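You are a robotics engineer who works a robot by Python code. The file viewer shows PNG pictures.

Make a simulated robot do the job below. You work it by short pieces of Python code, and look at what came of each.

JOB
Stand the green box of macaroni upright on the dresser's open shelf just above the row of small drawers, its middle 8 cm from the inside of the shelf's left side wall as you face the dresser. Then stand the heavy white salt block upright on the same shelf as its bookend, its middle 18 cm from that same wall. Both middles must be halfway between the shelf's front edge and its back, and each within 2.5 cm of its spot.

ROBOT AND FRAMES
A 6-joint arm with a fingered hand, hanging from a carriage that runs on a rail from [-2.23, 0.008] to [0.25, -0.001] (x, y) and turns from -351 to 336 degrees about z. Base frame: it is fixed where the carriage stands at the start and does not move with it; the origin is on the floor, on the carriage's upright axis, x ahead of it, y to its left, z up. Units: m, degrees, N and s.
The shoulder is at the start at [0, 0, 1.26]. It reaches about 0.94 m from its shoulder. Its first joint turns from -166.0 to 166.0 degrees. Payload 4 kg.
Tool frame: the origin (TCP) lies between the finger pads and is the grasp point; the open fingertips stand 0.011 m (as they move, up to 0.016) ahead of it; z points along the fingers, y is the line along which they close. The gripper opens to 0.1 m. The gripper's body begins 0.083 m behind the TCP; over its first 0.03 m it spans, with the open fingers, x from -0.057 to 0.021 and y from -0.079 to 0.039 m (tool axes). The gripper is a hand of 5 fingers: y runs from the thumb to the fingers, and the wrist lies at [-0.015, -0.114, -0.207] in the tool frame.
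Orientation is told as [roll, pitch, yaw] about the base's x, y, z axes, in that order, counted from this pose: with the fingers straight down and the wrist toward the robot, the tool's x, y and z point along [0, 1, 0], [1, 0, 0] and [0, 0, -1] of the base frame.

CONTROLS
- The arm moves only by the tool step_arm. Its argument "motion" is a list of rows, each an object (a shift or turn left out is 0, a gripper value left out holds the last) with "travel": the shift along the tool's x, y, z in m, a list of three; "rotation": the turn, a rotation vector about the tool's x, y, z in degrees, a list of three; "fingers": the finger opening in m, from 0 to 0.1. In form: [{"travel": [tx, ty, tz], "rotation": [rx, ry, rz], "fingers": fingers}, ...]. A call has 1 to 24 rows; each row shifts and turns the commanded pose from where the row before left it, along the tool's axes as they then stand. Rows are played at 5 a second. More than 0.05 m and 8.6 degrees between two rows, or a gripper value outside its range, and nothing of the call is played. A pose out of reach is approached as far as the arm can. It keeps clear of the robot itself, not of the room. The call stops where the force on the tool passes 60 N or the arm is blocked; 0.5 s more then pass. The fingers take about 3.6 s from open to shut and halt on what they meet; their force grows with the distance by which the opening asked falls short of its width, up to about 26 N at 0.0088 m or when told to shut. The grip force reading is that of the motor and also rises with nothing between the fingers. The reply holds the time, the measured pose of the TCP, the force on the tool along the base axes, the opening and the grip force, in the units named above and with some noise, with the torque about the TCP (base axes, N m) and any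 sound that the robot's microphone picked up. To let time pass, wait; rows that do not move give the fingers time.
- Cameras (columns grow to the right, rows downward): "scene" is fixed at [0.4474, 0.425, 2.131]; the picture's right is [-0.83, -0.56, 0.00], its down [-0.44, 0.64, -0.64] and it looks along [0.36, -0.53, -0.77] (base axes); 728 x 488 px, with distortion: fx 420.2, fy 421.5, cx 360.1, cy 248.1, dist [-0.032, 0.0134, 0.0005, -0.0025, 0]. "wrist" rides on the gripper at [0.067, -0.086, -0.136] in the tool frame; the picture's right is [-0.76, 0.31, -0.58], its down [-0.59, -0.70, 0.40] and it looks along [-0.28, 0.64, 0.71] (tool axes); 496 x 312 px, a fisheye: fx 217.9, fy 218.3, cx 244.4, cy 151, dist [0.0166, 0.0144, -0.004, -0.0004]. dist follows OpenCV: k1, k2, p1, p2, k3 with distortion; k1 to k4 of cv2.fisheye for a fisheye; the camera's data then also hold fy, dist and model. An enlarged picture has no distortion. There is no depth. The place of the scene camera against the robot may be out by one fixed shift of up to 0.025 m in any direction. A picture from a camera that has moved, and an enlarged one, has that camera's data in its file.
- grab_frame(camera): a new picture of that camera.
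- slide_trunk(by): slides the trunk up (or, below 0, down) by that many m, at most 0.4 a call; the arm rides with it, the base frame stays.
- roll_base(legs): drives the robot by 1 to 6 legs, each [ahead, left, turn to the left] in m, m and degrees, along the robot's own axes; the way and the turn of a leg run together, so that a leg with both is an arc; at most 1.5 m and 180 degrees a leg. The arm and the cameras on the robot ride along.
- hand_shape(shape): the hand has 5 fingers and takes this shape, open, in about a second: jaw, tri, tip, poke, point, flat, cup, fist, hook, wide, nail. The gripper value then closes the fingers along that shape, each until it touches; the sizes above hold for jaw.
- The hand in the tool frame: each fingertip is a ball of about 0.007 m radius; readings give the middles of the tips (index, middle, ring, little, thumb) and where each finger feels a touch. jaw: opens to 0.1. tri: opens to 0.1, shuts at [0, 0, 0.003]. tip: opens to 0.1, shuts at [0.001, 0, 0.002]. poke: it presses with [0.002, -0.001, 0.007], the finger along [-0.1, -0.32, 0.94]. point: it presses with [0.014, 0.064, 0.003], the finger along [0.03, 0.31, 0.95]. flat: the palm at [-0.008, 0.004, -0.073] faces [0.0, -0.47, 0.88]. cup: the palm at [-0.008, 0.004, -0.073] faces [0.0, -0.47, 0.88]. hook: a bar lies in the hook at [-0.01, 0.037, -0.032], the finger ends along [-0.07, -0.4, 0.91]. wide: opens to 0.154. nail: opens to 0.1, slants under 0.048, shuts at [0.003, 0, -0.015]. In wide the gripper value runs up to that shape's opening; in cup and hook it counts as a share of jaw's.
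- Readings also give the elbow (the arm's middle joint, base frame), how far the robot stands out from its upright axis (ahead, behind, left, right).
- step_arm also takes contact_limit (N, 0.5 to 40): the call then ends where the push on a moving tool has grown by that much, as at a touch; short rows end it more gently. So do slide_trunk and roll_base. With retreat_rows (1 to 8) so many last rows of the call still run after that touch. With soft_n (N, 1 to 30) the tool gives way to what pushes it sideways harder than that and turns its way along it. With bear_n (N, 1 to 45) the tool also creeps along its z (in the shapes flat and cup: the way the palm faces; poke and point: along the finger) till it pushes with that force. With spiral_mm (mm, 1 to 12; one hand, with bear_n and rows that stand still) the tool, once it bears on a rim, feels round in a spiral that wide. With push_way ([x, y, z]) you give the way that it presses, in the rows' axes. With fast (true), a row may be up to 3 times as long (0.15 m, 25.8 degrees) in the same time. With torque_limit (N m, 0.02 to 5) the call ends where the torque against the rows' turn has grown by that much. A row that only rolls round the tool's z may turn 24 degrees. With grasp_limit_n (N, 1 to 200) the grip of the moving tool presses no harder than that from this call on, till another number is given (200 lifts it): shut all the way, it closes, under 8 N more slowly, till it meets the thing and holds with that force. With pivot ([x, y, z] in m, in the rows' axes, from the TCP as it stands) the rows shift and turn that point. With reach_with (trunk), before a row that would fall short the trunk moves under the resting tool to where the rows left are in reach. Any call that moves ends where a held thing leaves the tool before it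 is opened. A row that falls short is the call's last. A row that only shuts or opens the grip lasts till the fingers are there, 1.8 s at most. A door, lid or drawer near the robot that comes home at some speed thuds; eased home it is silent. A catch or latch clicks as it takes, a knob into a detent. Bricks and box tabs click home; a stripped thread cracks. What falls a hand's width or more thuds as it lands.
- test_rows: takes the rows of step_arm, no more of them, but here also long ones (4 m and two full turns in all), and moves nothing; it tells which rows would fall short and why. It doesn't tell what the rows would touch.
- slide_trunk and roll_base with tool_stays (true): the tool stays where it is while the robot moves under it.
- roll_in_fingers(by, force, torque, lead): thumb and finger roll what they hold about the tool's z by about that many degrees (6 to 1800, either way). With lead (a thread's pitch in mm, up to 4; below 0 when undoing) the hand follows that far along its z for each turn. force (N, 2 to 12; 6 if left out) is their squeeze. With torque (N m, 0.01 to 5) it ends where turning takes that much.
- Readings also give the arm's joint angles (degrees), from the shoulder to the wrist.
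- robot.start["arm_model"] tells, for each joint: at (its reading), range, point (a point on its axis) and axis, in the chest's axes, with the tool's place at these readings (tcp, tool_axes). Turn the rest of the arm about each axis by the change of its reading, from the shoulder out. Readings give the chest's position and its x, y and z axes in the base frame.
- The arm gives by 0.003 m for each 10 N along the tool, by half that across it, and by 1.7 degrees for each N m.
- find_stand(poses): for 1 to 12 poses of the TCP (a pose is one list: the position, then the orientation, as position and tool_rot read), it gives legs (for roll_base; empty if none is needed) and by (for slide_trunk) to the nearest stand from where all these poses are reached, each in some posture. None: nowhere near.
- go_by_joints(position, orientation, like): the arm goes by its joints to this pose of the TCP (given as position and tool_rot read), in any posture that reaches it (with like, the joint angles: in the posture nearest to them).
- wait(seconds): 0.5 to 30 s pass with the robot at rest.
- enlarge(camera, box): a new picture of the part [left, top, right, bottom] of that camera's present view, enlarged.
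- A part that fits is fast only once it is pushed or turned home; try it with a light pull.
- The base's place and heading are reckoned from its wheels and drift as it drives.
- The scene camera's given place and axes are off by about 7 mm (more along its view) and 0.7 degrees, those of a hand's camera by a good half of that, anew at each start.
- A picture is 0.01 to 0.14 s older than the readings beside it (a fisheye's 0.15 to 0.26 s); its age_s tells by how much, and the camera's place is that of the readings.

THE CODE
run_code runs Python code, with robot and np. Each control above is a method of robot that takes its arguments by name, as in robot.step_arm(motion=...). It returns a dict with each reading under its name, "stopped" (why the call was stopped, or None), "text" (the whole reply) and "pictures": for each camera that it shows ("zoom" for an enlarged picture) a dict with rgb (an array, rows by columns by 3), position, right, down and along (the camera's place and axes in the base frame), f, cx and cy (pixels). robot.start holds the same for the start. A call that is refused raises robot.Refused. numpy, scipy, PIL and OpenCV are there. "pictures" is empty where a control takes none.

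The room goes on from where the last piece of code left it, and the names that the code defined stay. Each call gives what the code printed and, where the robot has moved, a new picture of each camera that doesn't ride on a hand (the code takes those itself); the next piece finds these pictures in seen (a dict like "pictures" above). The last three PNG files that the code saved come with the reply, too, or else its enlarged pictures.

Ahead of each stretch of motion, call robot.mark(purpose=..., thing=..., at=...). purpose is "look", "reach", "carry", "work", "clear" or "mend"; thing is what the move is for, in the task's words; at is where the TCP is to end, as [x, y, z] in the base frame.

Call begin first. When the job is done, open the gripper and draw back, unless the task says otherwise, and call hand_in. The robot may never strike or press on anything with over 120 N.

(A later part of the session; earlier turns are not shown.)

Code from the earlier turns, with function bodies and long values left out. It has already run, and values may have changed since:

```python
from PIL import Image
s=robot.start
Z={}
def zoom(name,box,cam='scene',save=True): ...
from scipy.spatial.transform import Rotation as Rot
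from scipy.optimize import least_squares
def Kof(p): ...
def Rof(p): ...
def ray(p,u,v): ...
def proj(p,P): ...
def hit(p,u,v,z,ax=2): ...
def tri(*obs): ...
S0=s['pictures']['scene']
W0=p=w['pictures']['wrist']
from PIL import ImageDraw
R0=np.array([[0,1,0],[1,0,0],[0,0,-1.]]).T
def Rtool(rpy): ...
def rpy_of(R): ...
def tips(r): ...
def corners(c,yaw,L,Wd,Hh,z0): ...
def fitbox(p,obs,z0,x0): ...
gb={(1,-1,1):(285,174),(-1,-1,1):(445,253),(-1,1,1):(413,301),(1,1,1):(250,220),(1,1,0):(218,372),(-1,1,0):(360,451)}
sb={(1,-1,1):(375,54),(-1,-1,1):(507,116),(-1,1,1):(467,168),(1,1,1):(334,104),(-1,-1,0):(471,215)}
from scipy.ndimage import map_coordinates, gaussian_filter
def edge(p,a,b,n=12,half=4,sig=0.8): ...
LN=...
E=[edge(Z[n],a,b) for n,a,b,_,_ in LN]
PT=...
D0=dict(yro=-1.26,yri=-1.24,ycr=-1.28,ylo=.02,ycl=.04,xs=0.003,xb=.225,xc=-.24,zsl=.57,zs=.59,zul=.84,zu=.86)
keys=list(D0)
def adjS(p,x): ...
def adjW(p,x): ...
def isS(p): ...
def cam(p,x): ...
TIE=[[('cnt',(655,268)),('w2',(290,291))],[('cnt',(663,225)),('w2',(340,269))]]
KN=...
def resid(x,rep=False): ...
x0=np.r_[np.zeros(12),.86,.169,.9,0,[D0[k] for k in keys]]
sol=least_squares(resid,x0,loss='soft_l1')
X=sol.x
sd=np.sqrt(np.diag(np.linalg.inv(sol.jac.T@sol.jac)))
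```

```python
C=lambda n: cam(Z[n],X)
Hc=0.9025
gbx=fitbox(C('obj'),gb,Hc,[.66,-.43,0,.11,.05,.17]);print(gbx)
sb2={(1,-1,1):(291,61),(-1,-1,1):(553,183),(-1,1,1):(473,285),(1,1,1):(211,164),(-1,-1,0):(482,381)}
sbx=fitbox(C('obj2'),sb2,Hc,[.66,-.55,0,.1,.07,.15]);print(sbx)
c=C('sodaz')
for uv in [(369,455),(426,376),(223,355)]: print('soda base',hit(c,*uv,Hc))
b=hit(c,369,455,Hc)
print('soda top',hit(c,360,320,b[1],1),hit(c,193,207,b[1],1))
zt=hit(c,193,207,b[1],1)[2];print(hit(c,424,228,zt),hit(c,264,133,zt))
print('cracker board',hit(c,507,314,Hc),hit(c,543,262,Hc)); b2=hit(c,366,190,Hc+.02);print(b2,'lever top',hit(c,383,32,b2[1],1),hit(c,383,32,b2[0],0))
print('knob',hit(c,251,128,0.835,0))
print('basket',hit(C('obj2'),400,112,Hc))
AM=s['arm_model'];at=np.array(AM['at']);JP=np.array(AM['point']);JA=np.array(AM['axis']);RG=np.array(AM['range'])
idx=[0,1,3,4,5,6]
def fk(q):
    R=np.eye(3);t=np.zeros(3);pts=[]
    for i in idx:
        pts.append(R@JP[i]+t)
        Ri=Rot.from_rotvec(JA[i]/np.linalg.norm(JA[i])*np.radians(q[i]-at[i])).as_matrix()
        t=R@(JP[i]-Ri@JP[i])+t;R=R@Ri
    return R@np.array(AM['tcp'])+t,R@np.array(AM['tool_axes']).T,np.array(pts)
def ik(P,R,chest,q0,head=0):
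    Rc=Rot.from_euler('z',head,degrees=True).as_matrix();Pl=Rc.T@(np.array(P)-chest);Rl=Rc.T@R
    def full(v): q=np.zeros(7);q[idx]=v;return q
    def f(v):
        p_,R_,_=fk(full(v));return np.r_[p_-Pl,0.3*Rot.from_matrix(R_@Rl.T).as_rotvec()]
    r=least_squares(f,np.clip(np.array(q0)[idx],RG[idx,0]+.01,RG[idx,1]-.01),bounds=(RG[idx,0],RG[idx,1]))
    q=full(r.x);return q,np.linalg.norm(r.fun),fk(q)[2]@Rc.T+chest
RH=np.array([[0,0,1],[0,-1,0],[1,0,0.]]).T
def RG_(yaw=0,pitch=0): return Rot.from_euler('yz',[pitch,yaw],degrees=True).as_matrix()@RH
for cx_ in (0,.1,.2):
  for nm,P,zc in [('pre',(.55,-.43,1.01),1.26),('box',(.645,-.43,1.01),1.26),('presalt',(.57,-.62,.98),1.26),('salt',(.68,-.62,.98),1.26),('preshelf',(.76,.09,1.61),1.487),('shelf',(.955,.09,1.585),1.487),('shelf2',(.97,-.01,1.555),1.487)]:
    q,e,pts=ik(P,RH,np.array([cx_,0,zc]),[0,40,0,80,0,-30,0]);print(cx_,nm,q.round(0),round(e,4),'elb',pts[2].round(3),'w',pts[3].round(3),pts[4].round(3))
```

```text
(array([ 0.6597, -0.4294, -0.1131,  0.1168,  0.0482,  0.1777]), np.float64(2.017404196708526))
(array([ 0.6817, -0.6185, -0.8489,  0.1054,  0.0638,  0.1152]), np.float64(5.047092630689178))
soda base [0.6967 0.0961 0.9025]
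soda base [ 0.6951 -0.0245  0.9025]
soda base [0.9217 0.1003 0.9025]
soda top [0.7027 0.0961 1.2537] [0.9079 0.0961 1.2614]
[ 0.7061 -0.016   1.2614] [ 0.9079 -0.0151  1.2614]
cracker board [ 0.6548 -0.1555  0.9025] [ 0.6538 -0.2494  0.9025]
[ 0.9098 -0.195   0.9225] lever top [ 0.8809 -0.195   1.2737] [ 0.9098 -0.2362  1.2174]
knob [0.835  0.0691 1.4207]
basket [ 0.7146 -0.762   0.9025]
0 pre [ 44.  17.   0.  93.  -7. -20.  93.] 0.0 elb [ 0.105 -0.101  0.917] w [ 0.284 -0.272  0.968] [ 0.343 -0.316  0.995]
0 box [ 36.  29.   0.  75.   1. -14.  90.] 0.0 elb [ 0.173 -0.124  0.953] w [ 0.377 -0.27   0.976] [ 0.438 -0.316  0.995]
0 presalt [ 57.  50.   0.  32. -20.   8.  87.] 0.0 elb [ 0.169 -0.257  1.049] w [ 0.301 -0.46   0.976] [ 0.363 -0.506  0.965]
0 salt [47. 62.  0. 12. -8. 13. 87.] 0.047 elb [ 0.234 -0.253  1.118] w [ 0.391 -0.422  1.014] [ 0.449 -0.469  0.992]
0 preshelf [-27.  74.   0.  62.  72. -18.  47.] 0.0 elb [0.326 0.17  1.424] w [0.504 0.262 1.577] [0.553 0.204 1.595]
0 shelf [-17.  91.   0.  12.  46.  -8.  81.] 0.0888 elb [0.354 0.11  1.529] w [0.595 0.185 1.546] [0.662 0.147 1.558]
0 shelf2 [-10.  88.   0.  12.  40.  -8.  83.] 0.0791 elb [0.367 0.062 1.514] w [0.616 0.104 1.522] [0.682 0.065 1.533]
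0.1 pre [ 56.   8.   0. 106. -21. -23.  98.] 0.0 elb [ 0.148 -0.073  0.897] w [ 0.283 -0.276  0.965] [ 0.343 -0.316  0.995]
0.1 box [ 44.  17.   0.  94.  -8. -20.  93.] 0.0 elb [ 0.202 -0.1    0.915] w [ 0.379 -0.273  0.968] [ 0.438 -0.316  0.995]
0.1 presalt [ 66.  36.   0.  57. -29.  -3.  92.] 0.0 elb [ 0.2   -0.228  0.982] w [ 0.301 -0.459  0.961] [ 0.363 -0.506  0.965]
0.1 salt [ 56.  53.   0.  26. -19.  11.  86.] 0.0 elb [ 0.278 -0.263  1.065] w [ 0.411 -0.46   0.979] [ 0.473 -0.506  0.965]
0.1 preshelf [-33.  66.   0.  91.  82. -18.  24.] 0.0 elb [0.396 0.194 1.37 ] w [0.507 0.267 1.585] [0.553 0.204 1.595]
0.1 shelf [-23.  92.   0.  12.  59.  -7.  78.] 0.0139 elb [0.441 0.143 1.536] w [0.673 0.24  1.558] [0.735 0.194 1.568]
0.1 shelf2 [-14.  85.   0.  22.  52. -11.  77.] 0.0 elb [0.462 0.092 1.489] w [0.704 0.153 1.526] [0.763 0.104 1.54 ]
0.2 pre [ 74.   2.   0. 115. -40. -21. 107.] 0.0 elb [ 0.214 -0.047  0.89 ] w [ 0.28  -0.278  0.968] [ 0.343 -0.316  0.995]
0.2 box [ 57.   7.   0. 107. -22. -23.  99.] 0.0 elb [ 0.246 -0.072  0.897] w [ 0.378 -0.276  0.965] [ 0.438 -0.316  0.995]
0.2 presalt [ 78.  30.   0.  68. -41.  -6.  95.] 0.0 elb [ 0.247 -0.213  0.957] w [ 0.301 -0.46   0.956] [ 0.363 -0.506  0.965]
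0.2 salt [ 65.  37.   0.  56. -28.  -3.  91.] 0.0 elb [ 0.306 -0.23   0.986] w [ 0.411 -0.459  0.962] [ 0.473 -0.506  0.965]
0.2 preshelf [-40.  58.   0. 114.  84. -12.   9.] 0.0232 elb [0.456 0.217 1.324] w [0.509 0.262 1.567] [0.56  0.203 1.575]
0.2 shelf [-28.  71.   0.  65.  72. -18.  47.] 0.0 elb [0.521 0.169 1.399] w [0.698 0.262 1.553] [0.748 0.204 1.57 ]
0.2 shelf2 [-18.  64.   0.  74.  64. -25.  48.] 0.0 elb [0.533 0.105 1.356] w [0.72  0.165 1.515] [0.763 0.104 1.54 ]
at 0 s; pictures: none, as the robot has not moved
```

```python
poses=[('pre',(.55,-.44,1.0125),6),('box',(.638,-.43,1.0125),6),('mid',(.65,-.25,1.42),6),('mid2',(.69,-.05,1.58),6),('preshelf',(.76,.08,1.61),6),('shelf',(.948,.089,1.605),6),('presalt',(.57,-.62,.98),0),('salt',(.68,-.62,.98),0),('pre2',(.77,-.01,1.58),0),('shelf2',(.97,-.01,1.575),0)]
for cx_,zc in [(.2,1.26),(.23,1.26),(.245,1.26),(.22,1.30)]:
  print(cx_,zc)
  for nm,P,yw in poses:
    q,e,pts=ik(P,RG_(yw),np.array([cx_,0,zc]),[0,40,0,80,0,-30,60]);print('  ',nm,q.round(0),round(e,4),'elb',pts[2].round(3),'w',pts[3].round(3),pts[4].round(3))
print(robot.find_stand(poses=[list(P)+rpy_of(RG_(yw,0.01)).tolist() for nm,P,yw in poses])['text'])
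print(rpy_of(RG_(6)))
```

```text
0.2 1.26
   pre [ 79.   7.   0. 110. -51. -18. 110.] 0.0 elb [ 0.216 -0.082  0.896] w [ 0.264 -0.317  0.975] [ 0.332 -0.348  0.997]
   box [ 63.  10.   0. 105. -35. -21. 104.] 0.0 elb [ 0.245 -0.089  0.901] w [ 0.354 -0.306  0.971] [ 0.42  -0.338  0.997]
   mid [  33.   55.    0.  139.    6. -104.   84.] 0.0 elb [ 0.475 -0.175  1.079] w [ 0.453 -0.161  1.33 ] [ 0.432 -0.158  1.405]
   mid2 [-29.  84.   0. 116.  84. -24. -14.] 0.0876 elb [0.525 0.183 1.256] w [0.484 0.16  1.504] [0.52  0.091 1.512]
   preshelf [-38.  92.   0.  90.  84. -19.  -0.] 0.0375 elb [0.491 0.228 1.311] w [0.512 0.244 1.562] [0.56  0.183 1.571]
   shelf [-26. 107.   0.  33.  67. -24.  46.] 0.0 elb [0.509 0.152 1.402] w [0.681 0.237 1.567] [0.73  0.181 1.59 ]
   presalt [ 78.  30.   0.  68. -41.  -6.  95.] 0.0 elb [ 0.247 -0.213  0.957] w [ 0.301 -0.46   0.956] [ 0.363 -0.506  0.965]
   salt [ 65.  37.   0.  56. -28.  -3.  91.] 0.0 elb [ 0.306 -0.23   0.986] w [ 0.411 -0.459  0.962] [ 0.473 -0.506  0.965]
   pre2 [-28.  87.   0.  96.  84. -24.  -0.] 0.0409 elb [0.53  0.173 1.278] w [0.55  0.183 1.53 ] [0.586 0.114 1.538]
   shelf2 [-18. 101.   0.  38.  65. -26.  46.] 0.0 elb [0.54  0.108 1.369] w [0.721 0.166 1.535] [0.763 0.104 1.56 ]
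0.23 1.26
   pre [ 84.   7.   0. 111. -56. -16. 113.] 0.0 elb [ 0.238 -0.079  0.896] w [ 0.264 -0.316  0.977] [ 0.332 -0.348  0.997]
   box [ 68.   8.   0. 107. -40. -20. 106.] 0.0 elb [ 0.263 -0.083  0.898] w [ 0.353 -0.307  0.972] [ 0.42  -0.338  0.997]
   mid [  35.   56.    0.  143.   11. -110.   80.] 0.0 elb [ 0.501 -0.187  1.085] w [ 0.462 -0.16   1.333] [ 0.432 -0.158  1.405]
   mid2 [-38.  86.   0. 122.  84. -14. -26.] 0.0923 elb [0.523 0.231 1.273] w [0.454 0.177 1.51 ] [0.499 0.114 1.517]
   preshelf [-42.  91.   0.  97.  84. -15.  -6.] 0.0454 elb [0.507 0.246 1.304] w [0.509 0.248 1.557] [0.559 0.189 1.565]
   shelf [-28. 102.   0.  47.  73. -26.  35.] 0.0 elb [0.543 0.166 1.375] w [0.685 0.241 1.57 ] [0.73  0.181 1.59 ]
   presalt [ 81.  29.   0.  70. -45.  -7.  96.] 0.0 elb [ 0.262 -0.21   0.954] w [ 0.3   -0.46   0.956] [ 0.363 -0.506  0.965]
   salt [ 69.  35.   0.  60. -32.  -4.  93.] 0.0 elb [ 0.318 -0.225  0.976] w [ 0.411 -0.459  0.959] [ 0.473 -0.506  0.965]
   pre2 [-31.  86.   0. 103.  84. -20.  -6.] 0.0512 elb [0.551 0.19  1.27 ] w [0.55  0.189 1.522] [0.589 0.122 1.531]
   shelf2 [-19.  97.   0.  52.  71. -29.  36.] 0.0 elb [0.574 0.118 1.344] w [0.727 0.17  1.538] [0.763 0.104 1.56 ]
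0.245 1.26
   pre [ 87.   6.   0. 111. -59. -15. 114.] 0.0 elb [ 0.25  -0.078  0.895] w [ 0.263 -0.316  0.979] [ 0.332 -0.348  0.997]
   box [ 71.   7.   0. 109. -43. -20. 107.] 0.0 elb [ 0.273 -0.08   0.897] w [ 0.353 -0.307  0.972] [ 0.42  -0.338  0.997]
   mid [  36.   57.    0.  145.   13. -113.   78.] 0.0 elb [ 0.513 -0.195  1.089] w [ 0.466 -0.16   1.334] [ 0.432 -0.158  1.405]
   mid2 [-45.  90.   0. 127.  84.  -8. -36.] 0.0902 elb [0.505 0.264 1.3  ] w [0.42  0.178 1.522] [0.472 0.12  1.528]
   preshelf [-44.  91.   0. 100.  84. -13.  -9.] 0.0479 elb [0.512 0.256 1.303] w [0.505 0.249 1.555] [0.558 0.192 1.563]
   shelf [-29. 101.   0.  52.  75. -27.  30.] 0.0 elb [0.558 0.172 1.366] w [0.686 0.243 1.572] [0.73  0.181 1.59 ]
   presalt [ 83.  29.   0.  71. -47.  -7.  97.] 0.0 elb [ 0.27  -0.209  0.952] w [ 0.3   -0.46   0.956] [ 0.363 -0.506  0.965]
   salt [ 70.  33.   0.  62. -33.  -5.  93.] 0.0 elb [ 0.325 -0.222  0.971] w [ 0.411 -0.459  0.958] [ 0.473 -0.506  0.965]
   pre2 [-32.  85.   0. 106.  84. -18.  -9.] 0.0551 elb [0.56  0.2   1.268] w [0.548 0.193 1.52 ] [0.589 0.126 1.528]
   shelf2 [-20.  96.   0.  57.  73. -29.  32.] 0.0 elb [0.589 0.122 1.335] w [0.728 0.171 1.54 ] [0.763 0.104 1.56 ]
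0.22 1.3
   pre [ 82.   5.   0. 105. -53. -12. 105.] 0.0 elb [ 0.23  -0.067  0.933] w [ 0.264 -0.312  0.982] [ 0.332 -0.348  0.997]
   box [ 66.   7.   0. 101. -37. -15. 101.] 0.0 elb [ 0.253 -0.074  0.936] w [ 0.354 -0.302  0.978] [ 0.42  -0.338  0.997]
   mid [  33.   48.    0.  145.   11. -103.   79.] 0.0 elb [ 0.47  -0.165  1.078] w [ 0.455 -0.155  1.33 ] [ 0.432 -0.158  1.405]
   mid2 [-34.  78.   0. 126.  84. -19. -20.] 0.0911 elb [0.528 0.207 1.259] w [0.472 0.169 1.502] [0.512 0.103 1.509]
   preshelf [-40.  85.   0. 102.  84. -17.  -4.] 0.044 elb [0.504 0.242 1.304] w [0.51  0.247 1.556] [0.56  0.187 1.564]
   shelf [-27.  96.   0.  54.  73. -27.  35.] 0.0 elb [0.545 0.169 1.374] w [0.685 0.242 1.57 ] [0.73  0.181 1.59 ]
   presalt [ 80.  29.   0.  62. -43.  -1.  91.] 0.0 elb [ 0.257 -0.212  0.995] w [ 0.301 -0.459  0.964] [ 0.363 -0.506  0.965]
   salt [ 67.  36.   0.  50. -30.   3.  88.] 0.0 elb [ 0.316 -0.231  1.023] w [ 0.411 -0.459  0.969] [ 0.473 -0.506  0.965]
   pre2 [-29.  80.   0. 107.  84. -21.  -4.] 0.0477 elb [0.544 0.183 1.27 ] w [0.55  0.187 1.523] [0.587 0.118 1.531]
   shelf2 [-18.  91.   0.  57.  70. -29.  37.] 0.0 elb [0.571 0.117 1.345] w [0.726 0.169 1.537] [0.763 0.104 1.56 ]
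legs: None
by: None
[ 90.   0. -84.]
at 0 s; pictures: scene
```

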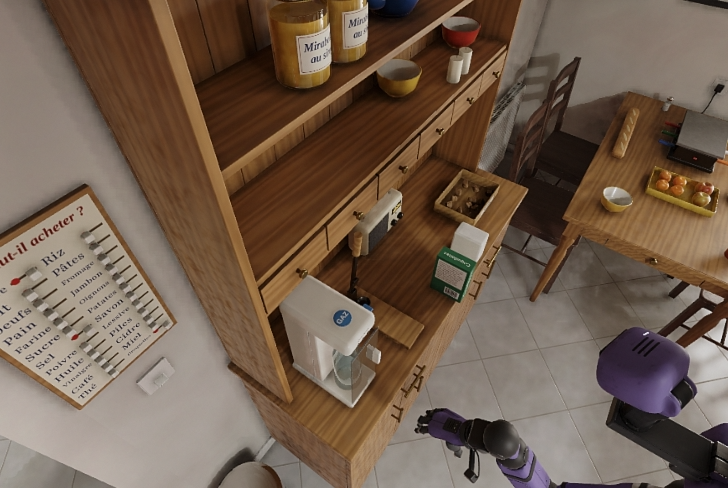

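```python
from scipy.interpolate import PchipInterpolator
from scipy.spatial.transform import Slerp
def path(wps,step=0.045,astep=7.5,ease=True):
    # wps: list of (P,R); smooth curve through them, resampled into rows with eased ends
    P=np.array([w_[0] for w_ in wps],float);Rs=Rot.from_matrix([w_[1] for w_ in wps])
    d=np.maximum(np.linalg.norm(np.diff(P,axis=0),axis=1)/step,np.degrees((Rs[:-1].inv()*Rs[1:]).magnitude())/astep)
    u=np.r_[0,np.cumsum(d+1e-6)];f=PchipInterpolator(u,P);g=Slerp(u,Rs)
    uu=np.linspace(0,u[-1],600);PP=f(uu);RR=g(uu)
    c=np.r_[0,np.cumsum(np.maximum(np.linalg.norm(np.diff(PP,axis=0),axis=1)/step,np.degrees((RR[:-1].inv()*RR[1:]).magnitude())/astep))]
    n=1
    while True:
        wv=np.ones(n)
        if ease:
            for i,v in enumerate([.4,.75]):
                if i<n: wv[i]=min(wv[i],v);wv[-1-i]=min(wv[-1-i],v)
        if wv.sum()>=c[-1]: break
        n+=1
    us=np.interp(np.cumsum(wv)/wv.sum()*c[-1],c,uu)
    return [(f(a),g(a).as_matrix()) for a in us]
def rows_of(P0,R0_,ps,fing=None):
    out=[];P=np.array(P0,float);R=R0_
    for i,(p_,r_) in enumerate(ps):
        row=dict(travel=(R.T@(p_-P)).tolist(),rotation=Rot.from_matrix(R.T@r_).as_rotvec(degrees=True).tolist())
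        if fing is not None: row['fingers']=float(fing if np.isscalar(fing) else fing[i])
        out.append(row);P,R=p_,r_
    return out
def check(ps,chest,q):
    for p_,r_ in ps:
        q,e,pts=ik(p_,r_,np.array(chest),q);print(p_.round(3),q[idx].round(0),round(e,3),'elb',pts[2].round(2),'w',pts[4].round(2))
    return q
Pc=np.array([0.4535,0.0641,0.9817]);Rc=R0.copy()
Rg=RG_(6)
ps1=path([(Pc,Rc),(np.array([.40,-.437,1.0125]),Rg)])
q=check(ps1,[0,0,1.26],s['joint angles'])
print(robot.test_rows(motion=rows_of(Pc,Rc,ps1))['text'])
print('carry')
ps2=path([((.638,-.43,1.2325),Rg),((.66,-.33,1.42),RG_(8)),((.72,-.10,1.58),RG_(12)),((.79,.06,1.606),RG_(12)),((.87,.087,1.606),RG_(9)),((.948,.089,1.606),Rg)])
q=check(ps2,[.145,0,1.48],q)
```

```text
[0.452 0.052 0.982] [  -4.   17.  135.   -6. -113.   11.] 0.0 elb [0.14 0.01 0.92] w [0.33 0.03 1.19]
[0.45  0.029 0.984] [  -1.   14.  137.    1. -110.    7.] 0.0 elb [0.13 0.   0.91] w [0.32 0.01 1.18]
[ 0.446 -0.002  0.986] [   3.   11.  140.   12. -105.   -1.] 0.0 elb [ 0.11 -0.    0.9 ] w [ 0.3  -0.03  1.17]
[ 0.443 -0.033  0.988] [   5.    9.  141.   28. -102.  -12.] 0.0 elb [ 0.1  -0.01  0.9 ] w [ 0.28 -0.06  1.16]
[ 0.44  -0.063  0.99 ] [   8.    9.  142.   47. -101.  -26.] 0.0 elb [ 0.09 -0.01  0.9 ] w [ 0.27 -0.1   1.15]
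[ 0.437 -0.094  0.991] [  12.   11.  142.   66. -101.  -41.] 0.0 elb [ 0.1  -0.02  0.9 ] w [ 0.25 -0.13  1.13]
[ 0.433 -0.125  0.993] [  17.   13.  140.   83. -104.  -55.] 0.0 elb [ 0.11 -0.03  0.91] w [ 0.23 -0.15  1.12]
[ 0.43  -0.156  0.995] [  22.   14.  140.   84. -107.  -52.] 0.017 elb [ 0.12 -0.05  0.91] w [ 0.22 -0.18  1.12]
[ 0.427 -0.186  0.997] [  27.   15.  139.   84. -109.  -48.] 0.034 elb [ 0.12 -0.06  0.91] w [ 0.21 -0.2   1.13]
[ 0.423 -0.217  0.999] [  31.   17.  139.   84. -111.  -44.] 0.052 elb [ 0.12 -0.07  0.92] w [ 0.2  -0.21  1.14]
[ 0.42  -0.248  1.001] [  35.   18.  138.   84. -111.  -39.] 0.069 elb [ 0.13 -0.09  0.92] w [ 0.19 -0.23  1.14]
[ 0.417 -0.279  1.003] [  38.   20.  137.   84. -111.  -33.] 0.085 elb [ 0.13 -0.1   0.92] w [ 0.19 -0.24  1.15]
[ 0.414 -0.309  1.005] [  40.   21.  136.   84. -110.  -27.] 0.101 elb [ 0.13 -0.11  0.93] w [ 0.18 -0.25  1.15]
[ 0.41  -0.34   1.007] [  42.   22.  136.   84. -108.  -21.] 0.116 elb [ 0.13 -0.12  0.93] w [ 0.18 -0.26  1.16]
[ 0.407 -0.371  1.008] [  43.   24.  135.   84. -106.  -15.] 0.129 elb [ 0.13 -0.13  0.93] w [ 0.17 -0.27  1.16]
[ 0.404 -0.402  1.01 ] [  44.   25.  133.   84. -102.   -8.] 0.141 elb [ 0.14 -0.13  0.94] w [ 0.17 -0.28  1.16]
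[ 0.401 -0.425  1.012] [  45.   26.  132.   84. -100.   -2.] 0.15 elb [ 0.14 -0.14  0.94] w [ 0.18 -0.29  1.17]
[ 0.4   -0.437  1.012] [ 45.  26. 132.  84. -99.   0.] 0.154 elb [ 0.14 -0.14  0.94] w [ 0.18 -0.29  1.17]
would fall short: row 8, 9, 10, 11, 12, 13, 14, 15, 16, 17, 18 (row 8: joint 4 at its end (1 is at the shoulder); short by 0.028 m and 6.0 degrees; another posture of the arm reaches the last pose; with reach_with the robot looks for a place from which the rows are in reach)
fingertips at the last pose, as now bent (base frame): [[0.406, -0.492, 1.018], [0.41, -0.493, 1.001], [0.406, -0.494, 0.984], [0.385, -0.492, 0.969], [0.397, -0.379, 1.012]]
carry
[ 0.639 -0.424  1.249] [ 34.  32. 125.  84. -87.   5.] 0.16 elb [ 0.33 -0.13  1.18] w [ 0.4  -0.27  1.41]
[ 0.641 -0.413  1.28 ] [ 33.  33. 126.  84. -88.   5.] 0.143 elb [ 0.34 -0.13  1.19] w [ 0.4  -0.26  1.42]
[ 0.645 -0.395  1.32 ] [ 32.  35. 127.  84. -87.   5.] 0.12 elb [ 0.35 -0.13  1.2 ] w [ 0.41 -0.25  1.43]
[ 0.65  -0.374  1.358] [ 30.  37. 129.  84. -87.   6.] 0.097 elb [ 0.36 -0.13  1.2 ] w [ 0.41 -0.24  1.44]
[ 0.655 -0.35   1.394] [ 28.  38. 130.  84. -86.   6.] 0.076 elb [ 0.38 -0.12  1.21] w [ 0.42 -0.23  1.46]
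[ 0.662 -0.323  1.428] [ 25.  40. 131.  84. -84.   6.] 0.055 elb [ 0.39 -0.11  1.22] w [ 0.43 -0.21  1.47]
[ 0.669 -0.293  1.46 ] [ 21.  42. 132.  84. -82.   7.] 0.036 elb [ 0.4  -0.1   1.23] w [ 0.43 -0.2   1.48]
[ 0.676 -0.261  1.489] [ 17.  44. 132.  84. -79.   7.] 0.019 elb [ 0.42 -0.08  1.24] w [ 0.45 -0.17  1.49]
[ 0.684 -0.227  1.515] [ 15.  39. 132.  56. -75.  35.] 0.0 elb [ 0.4  -0.07  1.22] w [ 0.46 -0.15  1.5 ]
[ 0.693 -0.191  1.539] [  7.  48. 132.  84. -71.   6.] 0.009 elb [ 0.44 -0.04  1.26] w [ 0.47 -0.12  1.52]
[ 0.704 -0.154  1.56 ] [  1.  50. 130.  84. -65.   5.] 0.018 elb [ 0.45 -0.01  1.27] w [ 0.49 -0.09  1.53]
[ 0.715 -0.114  1.576] [ -5.  52. 128.  84. -60.   5.] 0.022 elb [0.46 0.03 1.28] w [ 0.5  -0.05  1.54]
[ 0.728 -0.074  1.586] [-11.  54. 126.  84. -53.   5.] 0.022 elb [0.46 0.06 1.29] w [ 0.51 -0.01  1.55]
[ 0.741 -0.032  1.594] [-17.  56. 122.  84. -47.   6.] 0.019 elb [0.46 0.1  1.31] w [0.53 0.04 1.56]
[0.756 0.008 1.601] [-22.  59. 117.  84. -42.   7.] 0.012 elb [0.46 0.13 1.32] w [0.54 0.08 1.58]
[0.777 0.047 1.605] [-26.  62. 111.  84. -38.   9.] 0.001 elb [0.45 0.15 1.34] w [0.55 0.12 1.59]
[0.812 0.072 1.606] [-28.  63. 100.  78. -35.  20.] 0.0 elb [0.45 0.16 1.35] w [0.59 0.14 1.59]
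[0.854 0.085 1.606] [-27.  66.  88.  73. -32.  31.] 0.0 elb [0.46 0.16 1.36] w [0.63 0.16 1.59]
[0.897 0.088 1.606] [-25.  70.  75.  67. -28.  41.] 0.0 elb [0.47 0.15 1.39] w [0.68 0.17 1.59]
[0.93  0.089 1.606] [-24.  74.  63.  64. -25.  49.] 0.0 elb [0.48 0.15 1.41] w [0.71 0.18 1.59]
[0.948 0.089 1.606] [-24.  76.  55.  62. -23.  54.] 0.0 elb [0.48 0.15 1.43] w [0.73 0.18 1.59]
at 0 s; pictures: scene
```

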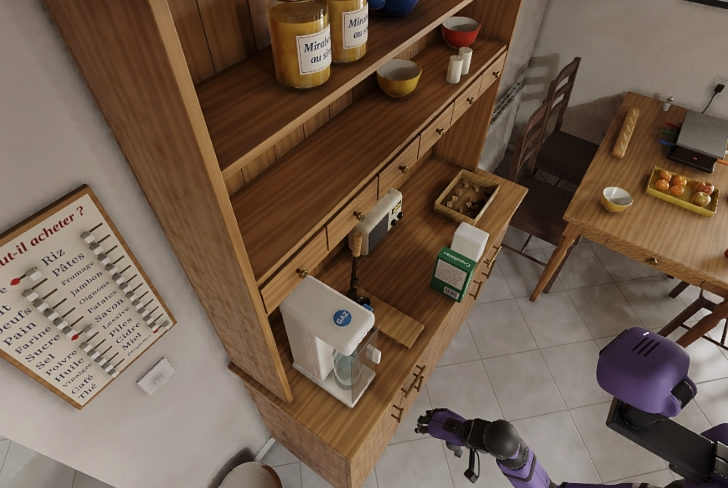

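```python
Ppre0=np.array([.405,-.437,1.0125])
qg,e,pts=ik(Ppre0,Rg,np.array([0,0,1.26]),[60,10,0,100,-30,-20,100]);print(qg,e)
q0=np.array(s['joint angles'])
for t in np.linspace(0,1,9):
    p_,r_,pts=fk(q0+(qg-q0)*t);p_=p_+[0,0,1.26];tp=p_+np.array(s['fingertips'])@r_.T;print(p_.round(3),tp[:,0].max().round(3))
print('carry')
ps2=path([((.638,-.43,1.2325),Rg),((.68,-.35,1.40),RG_(8)),((.735,-.12,1.57),RG_(14)),((.79,.055,1.604),RG_(13)),((.87,.087,1.604),RG_(9)),((.948,.089,1.604),Rg)])
q=check(ps2,[.13,0,1.48],qg)
print('salt')
ps3=path([((.68,-.619,1.2),RG_(0)),((.68,-.48,1.36),RG_(3)),((.74,-.2,1.54),RG_(12)),((.82,-.03,1.575),RG_(9)),((.89,-.01,1.575),RG_(4)),((.97,-.009,1.575),RG_(2))])
q=check(ps3,[.13,0,1.48],qg)
```

```text
[ 69.0012   8.8348   0.     106.5268 -40.8475 -19.7215 106.267 ] 4.292113254562307e-10
[0.454 0.064 0.981] 0.511
[ 0.499 -0.     0.98 ] 0.554
[ 0.53  -0.071  0.981] 0.58
[ 0.546 -0.143  0.983] 0.59
[ 0.547 -0.214  0.987] 0.582
[ 0.532 -0.281  0.991] 0.558
[ 0.503 -0.341  0.997] 0.521
[ 0.46  -0.394  1.004] 0.472
[ 0.405 -0.437  1.012] 0.415
carry
[ 0.642 -0.425  1.249] [ 53.  16.  99. -24. -23. 100.] 0.0 elb [ 0.21 -0.11  1.13] w [ 0.42 -0.33  1.23]
[ 0.649 -0.415  1.279] [ 51.  17. 103. -24. -28. 102.] 0.0 elb [ 0.22 -0.11  1.14] w [ 0.43 -0.32  1.26]
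[ 0.658 -0.399  1.318] [ 49.  19. 108. -23. -34. 104.] 0.0 elb [ 0.23 -0.12  1.14] w [ 0.44 -0.31  1.3 ]
[ 0.668 -0.379  1.356] [ 47.  21. 112. -23. -41. 105.] 0.0 elb [ 0.25 -0.12  1.15] w [ 0.45 -0.29  1.34]
[ 0.678 -0.356  1.392] [ 44.  24. 115. -22. -47. 106.] 0.0 elb [ 0.26 -0.13  1.16] w [ 0.46 -0.27  1.38]
[ 0.687 -0.33   1.425] [ 40.  27. 118. -20. -54. 107.] 0.0 elb [ 0.28 -0.13  1.17] w [ 0.46 -0.25  1.41]
[ 0.695 -0.3    1.456] [ 36.  30. 121. -18. -60. 106.] 0.0 elb [ 0.3  -0.13  1.18] w [ 0.47 -0.22  1.44]
[ 0.702 -0.268  1.484] [ 31.  32. 124. -12. -66. 101.] 0.0 elb [ 0.33 -0.12  1.19] w [ 0.48 -0.19  1.47]
[ 0.709 -0.234  1.511] [ 23.  35. 125.   8. -71.  83.] 0.0 elb [ 0.36 -0.1   1.2 ] w [ 0.48 -0.16  1.5 ]
[ 0.717 -0.198  1.534] [ 11.  43. 125.  51. -72.  40.] 0.0 elb [ 0.41 -0.05  1.23] w [ 0.49 -0.13  1.52]
[ 0.725 -0.16   1.554] [  3.  51. 124.  78. -69.  13.] 0.0 elb [ 0.44 -0.02  1.28] w [ 0.5  -0.1   1.54]
[ 0.735 -0.121  1.57 ] [ -3.  55. 123.  84. -64.   7.] 0.002 elb [0.45 0.01 1.3 ] w [ 0.51 -0.06  1.55]
[ 0.744 -0.08   1.581] [ -9.  57. 120.  84. -58.   7.] 0.004 elb [0.46 0.05 1.31] w [ 0.52 -0.02  1.56]
[ 0.753 -0.038  1.59 ] [-15.  58. 118.  84. -52.   7.] 0.004 elb [0.45 0.09 1.32] w [0.53 0.02 1.57]
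[0.764 0.003 1.598] [-20.  61. 114.  84. -46.   8.] 0.0 elb [0.45 0.12 1.33] w [0.54 0.07 1.58]
[0.781 0.043 1.603] [-24.  62. 108.  81. -41.  14.] 0.0 elb [0.44 0.14 1.34] w [0.55 0.11 1.59]
[0.813 0.071 1.604] [-26.  63.  97.  75. -36.  24.] 0.0 elb [0.44 0.15 1.35] w [0.59 0.14 1.59]
[0.855 0.085 1.604] [-26.  66.  85.  70. -32.  35.] 0.0 elb [0.45 0.16 1.37] w [0.63 0.16 1.59]
[0.898 0.088 1.604] [-25.  71.  70.  65. -27.  45.] 0.0 elb [0.46 0.15 1.39] w [0.68 0.17 1.59]
[0.931 0.089 1.604] [-24.  75.  57.  62. -24.  53.] 0.0 elb [0.47 0.15 1.42] w [0.71 0.18 1.59]
[0.948 0.089 1.604] [-23.  79.  49.  60. -21.  58.] 0.0 elb [0.47 0.14 1.44] w [0.73 0.18 1.59]
salt
[ 0.68  -0.609  1.214] [ 58.  43.  48. -21.  -1.  90.] 0.0 elb [ 0.28 -0.24  1.23] w [ 0.47 -0.5   1.2 ]
[ 0.68  -0.589  1.241] [ 57.  39.  60. -21.  -8.  93.] 0.0 elb [ 0.27 -0.22  1.21] w [ 0.47 -0.48  1.23]
[ 0.68  -0.561  1.276] [ 56.  35.  72. -21. -16.  96.] 0.0 elb [ 0.27 -0.2   1.2 ] w [ 0.47 -0.45  1.26]
[ 0.68  -0.532  1.309] [ 54.  33.  82. -21. -24.  99.] 0.0 elb [ 0.27 -0.19  1.19] w [ 0.47 -0.42  1.29]
[ 0.68  -0.501  1.341] [ 53.  32.  91. -21. -31. 101.] 0.0 elb [ 0.27 -0.18  1.18] w [ 0.47 -0.4   1.33]
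[ 0.68  -0.468  1.371] [ 51.  31.  98. -22. -37. 104.] 0.0 elb [ 0.27 -0.17  1.18] w [ 0.47 -0.37  1.36]
[ 0.683 -0.434  1.399] [ 49.  31. 105. -22. -43. 106.] 0.0 elb [ 0.28 -0.17  1.18] w [ 0.47 -0.34  1.38]
[ 0.688 -0.399  1.427] [ 46.  32. 110. -23. -49. 107.] 0.0 elb [ 0.29 -0.16  1.18] w [ 0.47 -0.31  1.41]
[ 0.695 -0.364  1.453] [ 42.  33. 114. -22. -55. 108.] 0.0 elb [ 0.3  -0.16  1.19] w [ 0.48 -0.28  1.44]
[ 0.703 -0.328  1.478] [ 38.  34. 117. -19. -60. 106.] 0.0 elb [ 0.32 -0.15  1.2 ] w [ 0.48 -0.24  1.46]
[ 0.713 -0.291  1.5  ] [ 32.  36. 120. -11. -65. 100.] 0.0 elb [ 0.34 -0.13  1.2 ] w [ 0.49 -0.21  1.48]
[ 0.724 -0.253  1.52 ] [ 24.  38. 121.   6. -69.  84.] 0.0 elb [ 0.37 -0.11  1.21] w [ 0.5  -0.18  1.5 ]
[ 0.736 -0.213  1.536] [ 14.  42. 121.  34. -70.  58.] 0.0 elb [ 0.4  -0.07  1.23] w [ 0.51 -0.14  1.52]
[ 0.748 -0.172  1.548] [  5.  48. 120.  60. -66.  32.] 0.0 elb [ 0.43 -0.03  1.26] w [ 0.52 -0.1   1.53]
[ 0.761 -0.131  1.558] [ -2.  52. 117.  71. -60.  22.] 0.0 elb [0.44 0.01 1.28] w [ 0.54 -0.06  1.54]
[ 0.777 -0.09   1.566] [ -8.  54. 114.  73. -53.  21.] 0.0 elb [0.45 0.05 1.29] w [ 0.55 -0.01  1.55]
[ 0.798 -0.052  1.573] [-13.  56. 108.  72. -47.  23.] 0.0 elb [0.45 0.07 1.31] w [0.58 0.03 1.56]
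[ 0.832 -0.024  1.575] [-16.  59.  98.  69. -41.  31.] 0.0 elb [0.45 0.09 1.32] w [0.61 0.06 1.56]
[ 0.875 -0.011  1.575] [-17.  62.  85.  65. -34.  40.] 0.0 elb [0.46 0.1  1.34] w [0.66 0.08 1.56]
[ 0.919 -0.009  1.575] [-16.  67.  70.  60. -29.  50.] 0.0 elb [0.47 0.1  1.37] w [0.71 0.09 1.56]
[ 0.952 -0.009  1.575] [-15.  72.  57.  57. -24.  58.] 0.0 elb [0.48 0.09 1.4 ] w [0.74 0.1  1.56]
[ 0.97  -0.009  1.575] [-15.  76.  49.  55. -21.  63.] 0.0 elb [0.49 0.09 1.43] w [0.76 0.1  1.56]
at 0 s; pictures: none, as the robot has not moved
```

```python
def show(r):
    for k in ('stopped','clock','position','tool_rot','force','moment','gripper_width','grip_force','joint angles','chest position','robot x, y, heading','trunk travel left (down, up)'):
        if k in r: print(k,r[k],end='; ')
    print({k:v for k,v in r.items() if k not in s})
robot.mark(purpose='reach',thing='green box of macaroni',at=[.638,-.43,1.0125])
Ppre0=np.array([.41,-.438,1.0125])
r=robot.go_by_joints(position=Ppre0.tolist(),orientation=rpy_of(Rg).tolist(),like=qg.tolist());show(r)
def wr(name):
    g=robot.grab_frame(camera='wrist');p=g['pictures']['wrist'];Z[name]=p
    Image.fromarray(p['rgb']).resize((992,624),Image.LANCZOS).save(name+'.png');return p
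wr('wa')
```

```text
Traceback (most recent call last):
  File "code11", line 8, in <module>
    r=robot.go_by_joints(position=Ppre0.tolist(),orientation=rpy_of(Rg).tolist(),like=qg.tolist());show(r)
Refused: it found no way there; nothing moved
at 0 s; pictures: scene
```

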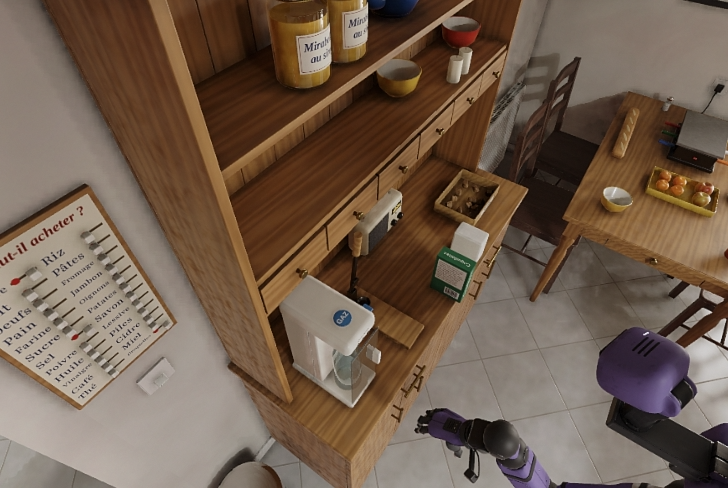

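```python
qg,e,pts=ik(Ppre0,Rg,np.array([0,0,1.26]),qg)
def jpath(qa,qb,chest,n=40):
    o=[]
    for t in np.linspace(0,1,n):
        p_,r_,_=fk(qa+(qb-qa)*t);o.append((p_+chest,Rot.from_matrix(r_).as_matrix()))
    return o
wp=jpath(at,qg,np.array([0,0,1.2602]))
ps1=path(wp,astep=8)
print(len(ps1))
q=check(ps1,[0,0,1.26],s['joint angles'])
print(robot.test_rows(motion=rows_of(Pc,Rc,ps1))['text'])
```

```text
17
[0.463 0.053 0.981] [  -5.   18.  132.  -10. -113.   15.] 0.0 elb [0.15 0.01 0.92] w [0.34 0.04 1.19]
[0.479 0.032 0.981] [  -1.   18.  131.  -11. -109.   19.] 0.0 elb [0.15 0.   0.92] w [0.35 0.02 1.18]
[0.499 0.001 0.98 ] [   3.   17.  130.  -13. -103.   25.] 0.0 elb [ 0.15 -0.01  0.92] w [ 0.36 -0.    1.17]
[ 0.516 -0.033  0.98 ] [  8.  17. 128. -15. -97.  30.] 0.0 elb [ 0.14 -0.02  0.92] w [ 0.36 -0.03  1.16]
[ 0.531 -0.068  0.981] [ 12.  16. 126. -17. -91.  36.] 0.0 elb [ 0.14 -0.03  0.91] w [ 0.36 -0.06  1.15]
[ 0.541 -0.105  0.982] [ 17.  16. 125. -18. -85.  42.] 0.0 elb [ 0.13 -0.04  0.91] w [ 0.36 -0.09  1.14]
[ 0.548 -0.142  0.983] [ 22.  15. 123. -22. -79.  49.] 0.0 elb [ 0.12 -0.05  0.91] w [ 0.36 -0.12  1.12]
[ 0.55  -0.181  0.985] [ 27.  14. 121. -23. -73.  55.] 0.0 elb [ 0.11 -0.06  0.91] w [ 0.35 -0.15  1.11]
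[ 0.549 -0.219  0.987] [ 32.  14. 119. -25. -66.  61.] 0.0 elb [ 0.11 -0.07  0.91] w [ 0.34 -0.18  1.1 ]
[ 0.542 -0.256  0.99 ] [ 37.  13. 117. -27. -60.  67.] 0.0 elb [ 0.1  -0.07  0.91] w [ 0.33 -0.21  1.09]
[ 0.531 -0.292  0.993] [ 42.  12. 115. -29. -53.  73.] 0.0 elb [ 0.09 -0.08  0.91] w [ 0.32 -0.23  1.07]
[ 0.515 -0.326  0.996] [ 47.  12. 114. -31. -47.  80.] 0.0 elb [ 0.08 -0.08  0.9 ] w [ 0.3  -0.26  1.06]
[ 0.496 -0.357  0.999] [ 52.  11. 112. -33. -40.  86.] 0.0 elb [ 0.07 -0.09  0.9 ] w [ 0.27 -0.29  1.04]
[ 0.472 -0.386  1.003] [ 58.  11. 110. -36. -34.  93.] 0.0 elb [ 0.06 -0.09  0.9 ] w [ 0.25 -0.31  1.03]
[ 0.445 -0.412  1.008] [ 63.  10. 108. -38. -27.  99.] 0.0 elb [ 0.05 -0.09  0.9 ] w [ 0.22 -0.33  1.01]
[ 0.423 -0.429  1.011] [ 66.   9. 107. -39. -22. 103.] 0.0 elb [ 0.04 -0.09  0.9 ] w [ 0.2  -0.34  1.  ]
[ 0.41  -0.438  1.013] [ 68.   9. 106. -40. -20. 106.] 0.0 elb [ 0.04 -0.09  0.9 ] w [ 0.19 -0.35  1.  ]
every row is in reach
fingertips at the last pose, as now bent (base frame): [[0.416, -0.493, 1.019], [0.42, -0.494, 1.002], [0.416, -0.495, 0.985], [0.395, -0.493, 0.97], [0.407, -0.38, 1.013]]
at 0 s; pictures: scene
```

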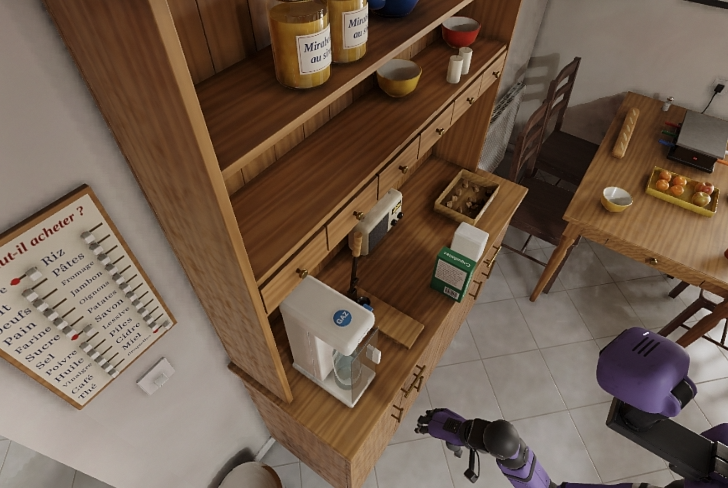

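```python
def play(ps,fing=None,**kw):
    global Pc,Rc,r
    r=robot.step_arm(motion=rows_of(Pc,Rc,ps,fing),**kw)
    if r['stopped'] is None: Pc,Rc=np.array(ps[-1][0]),ps[-1][1]
    else: Pc,Rc=np.array(r['position']),Rtool(r['tool_rot'])
    show(r);return r
def wr(name):
    g=robot.grab_frame(camera='wrist');p=g['pictures']['wrist'];Z[name]=p
    Image.fromarray(p['rgb']).resize((992,624),Image.LANCZOS).save(name+'.png');return p
robot.mark(purpose='reach',thing='green box of macaroni',at=[.638,-.43,1.0125])
play(ps1);wr('wa');
```

```text
stopped None; clock 4.6; position [0.4087, -0.4388, 1.0126]; tool_rot [89.7, 0.2, -84.0]; force [-0.6, 0.0, 0.4]; moment [0.01, 0.02, 0.02]; gripper_width 0.1001; grip_force 0.1; joint angles [68.6, 9.3, 0.0, 106.2, -40.5, -20.2, 106.3]; chest position [0.0001, -0.0003, 1.2599]; robot x, y, heading [0.0031, 0.0032, -0.3]; trunk travel left (down, up) [-0.373, 0.227]; {"joints allow a turn about the tool's z of": [40.0, -80.0]}
at 5 s; pictures: scene, wa.png
```

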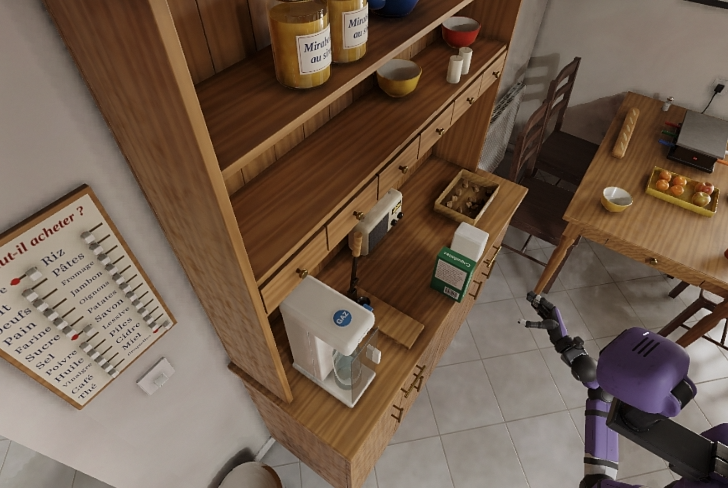

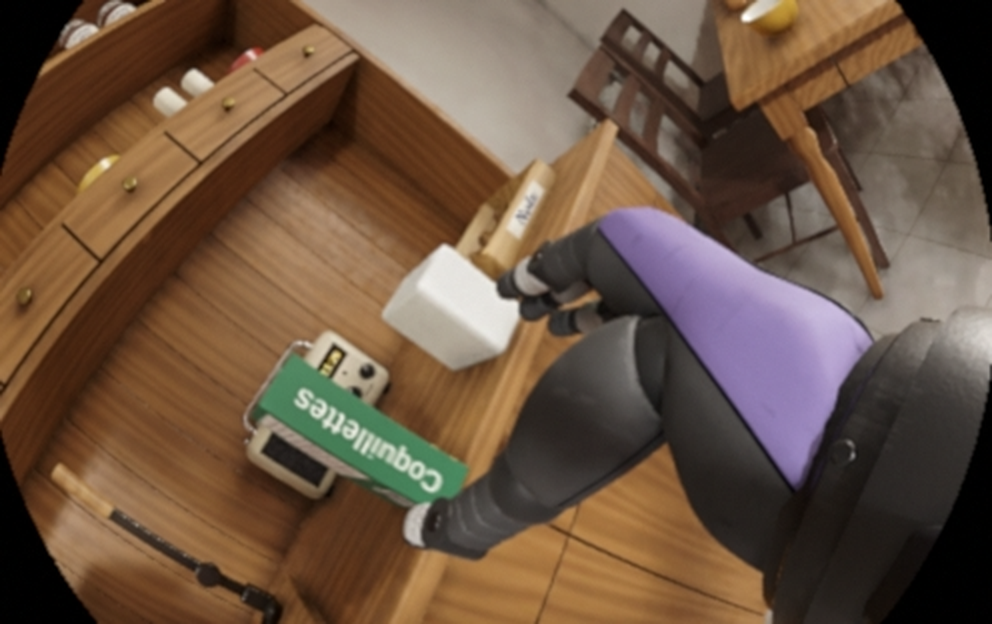

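```python
def drawbox(p,im,bx,z0,col,sc=1):
    Cn=corners(bx[:2],*bx[2:],z0);d=ImageDraw.Draw(im)
    for a in Cn:
        for b in Cn:
            if a<b and sum(x!=y for x,y in zip(a,b))==1:
                uv=(proj(p,np.linspace(Cn[a],Cn[b],12))+.5)*sc-.5;d.line([tuple(u) for u in uv],fill=col,width=1)
for nm,box in [('wb',[115,160,245,270]),('ws',[180,110,275,195])]:
    p=zoom(nm,box,'wrist',save=False);c=cam(p,X);im=Image.fromarray(p['rgb']).resize((992,992),Image.LANCZOS)
    drawbox(c,im,gbx[0],Hc,'red',2);drawbox(c,im,sbx[0],Hc,'blue',2);im.save(nm+'.png')
p=zoom('hand2',[505,275,605,375]);print(proj(C('hand2'),tips(r)));r_a=r
```

```text
wb (496, 496, 3) {'position': array([ 0.2639, -0.3682,  1.0799]), 'right': array([-0.5454, -0.362 , -0.756 ]), 'down': array([ 0.3223,  0.742 , -0.5878]), 'along': array([ 0.7737, -0.5642, -0.2881]), 'f': 658.8, 'cx': 494.0, 'cy': 7.4, 'age_s': 0.232}
ws (496, 496, 3) {'position': array([ 0.2639, -0.3682,  1.0799]), 'right': array([-0.5454, -0.362 , -0.756 ]), 'down': array([ 0.3223,  0.742 , -0.5878]), 'along': array([ 0.7737, -0.5642, -0.2881]), 'f': 1100.3, 'cx': 338.6, 'cy': 239.9, 'age_s': 0.232}
hand2 (485, 728, 3) {'position': array([0.4474, 0.425 , 2.131 ]), 'right': array([-0.8251, -0.565 ,  0.    ]), 'down': array([-0.4352,  0.6356, -0.6377]), 'along': array([ 0.3603, -0.5262, -0.7703]), 'f': 2014.2, 'cx': -582.2, 'cy': -129.4, 'age_s': 0.103}
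[[244.3233  83.4639]
 [232.2333  93.3111]
 [229.9189 110.4887]
 [252.06   139.6681]
 [192.2779 218.0277]]
at 5 s; pictures: wb.png, ws.png, hand2.png
```

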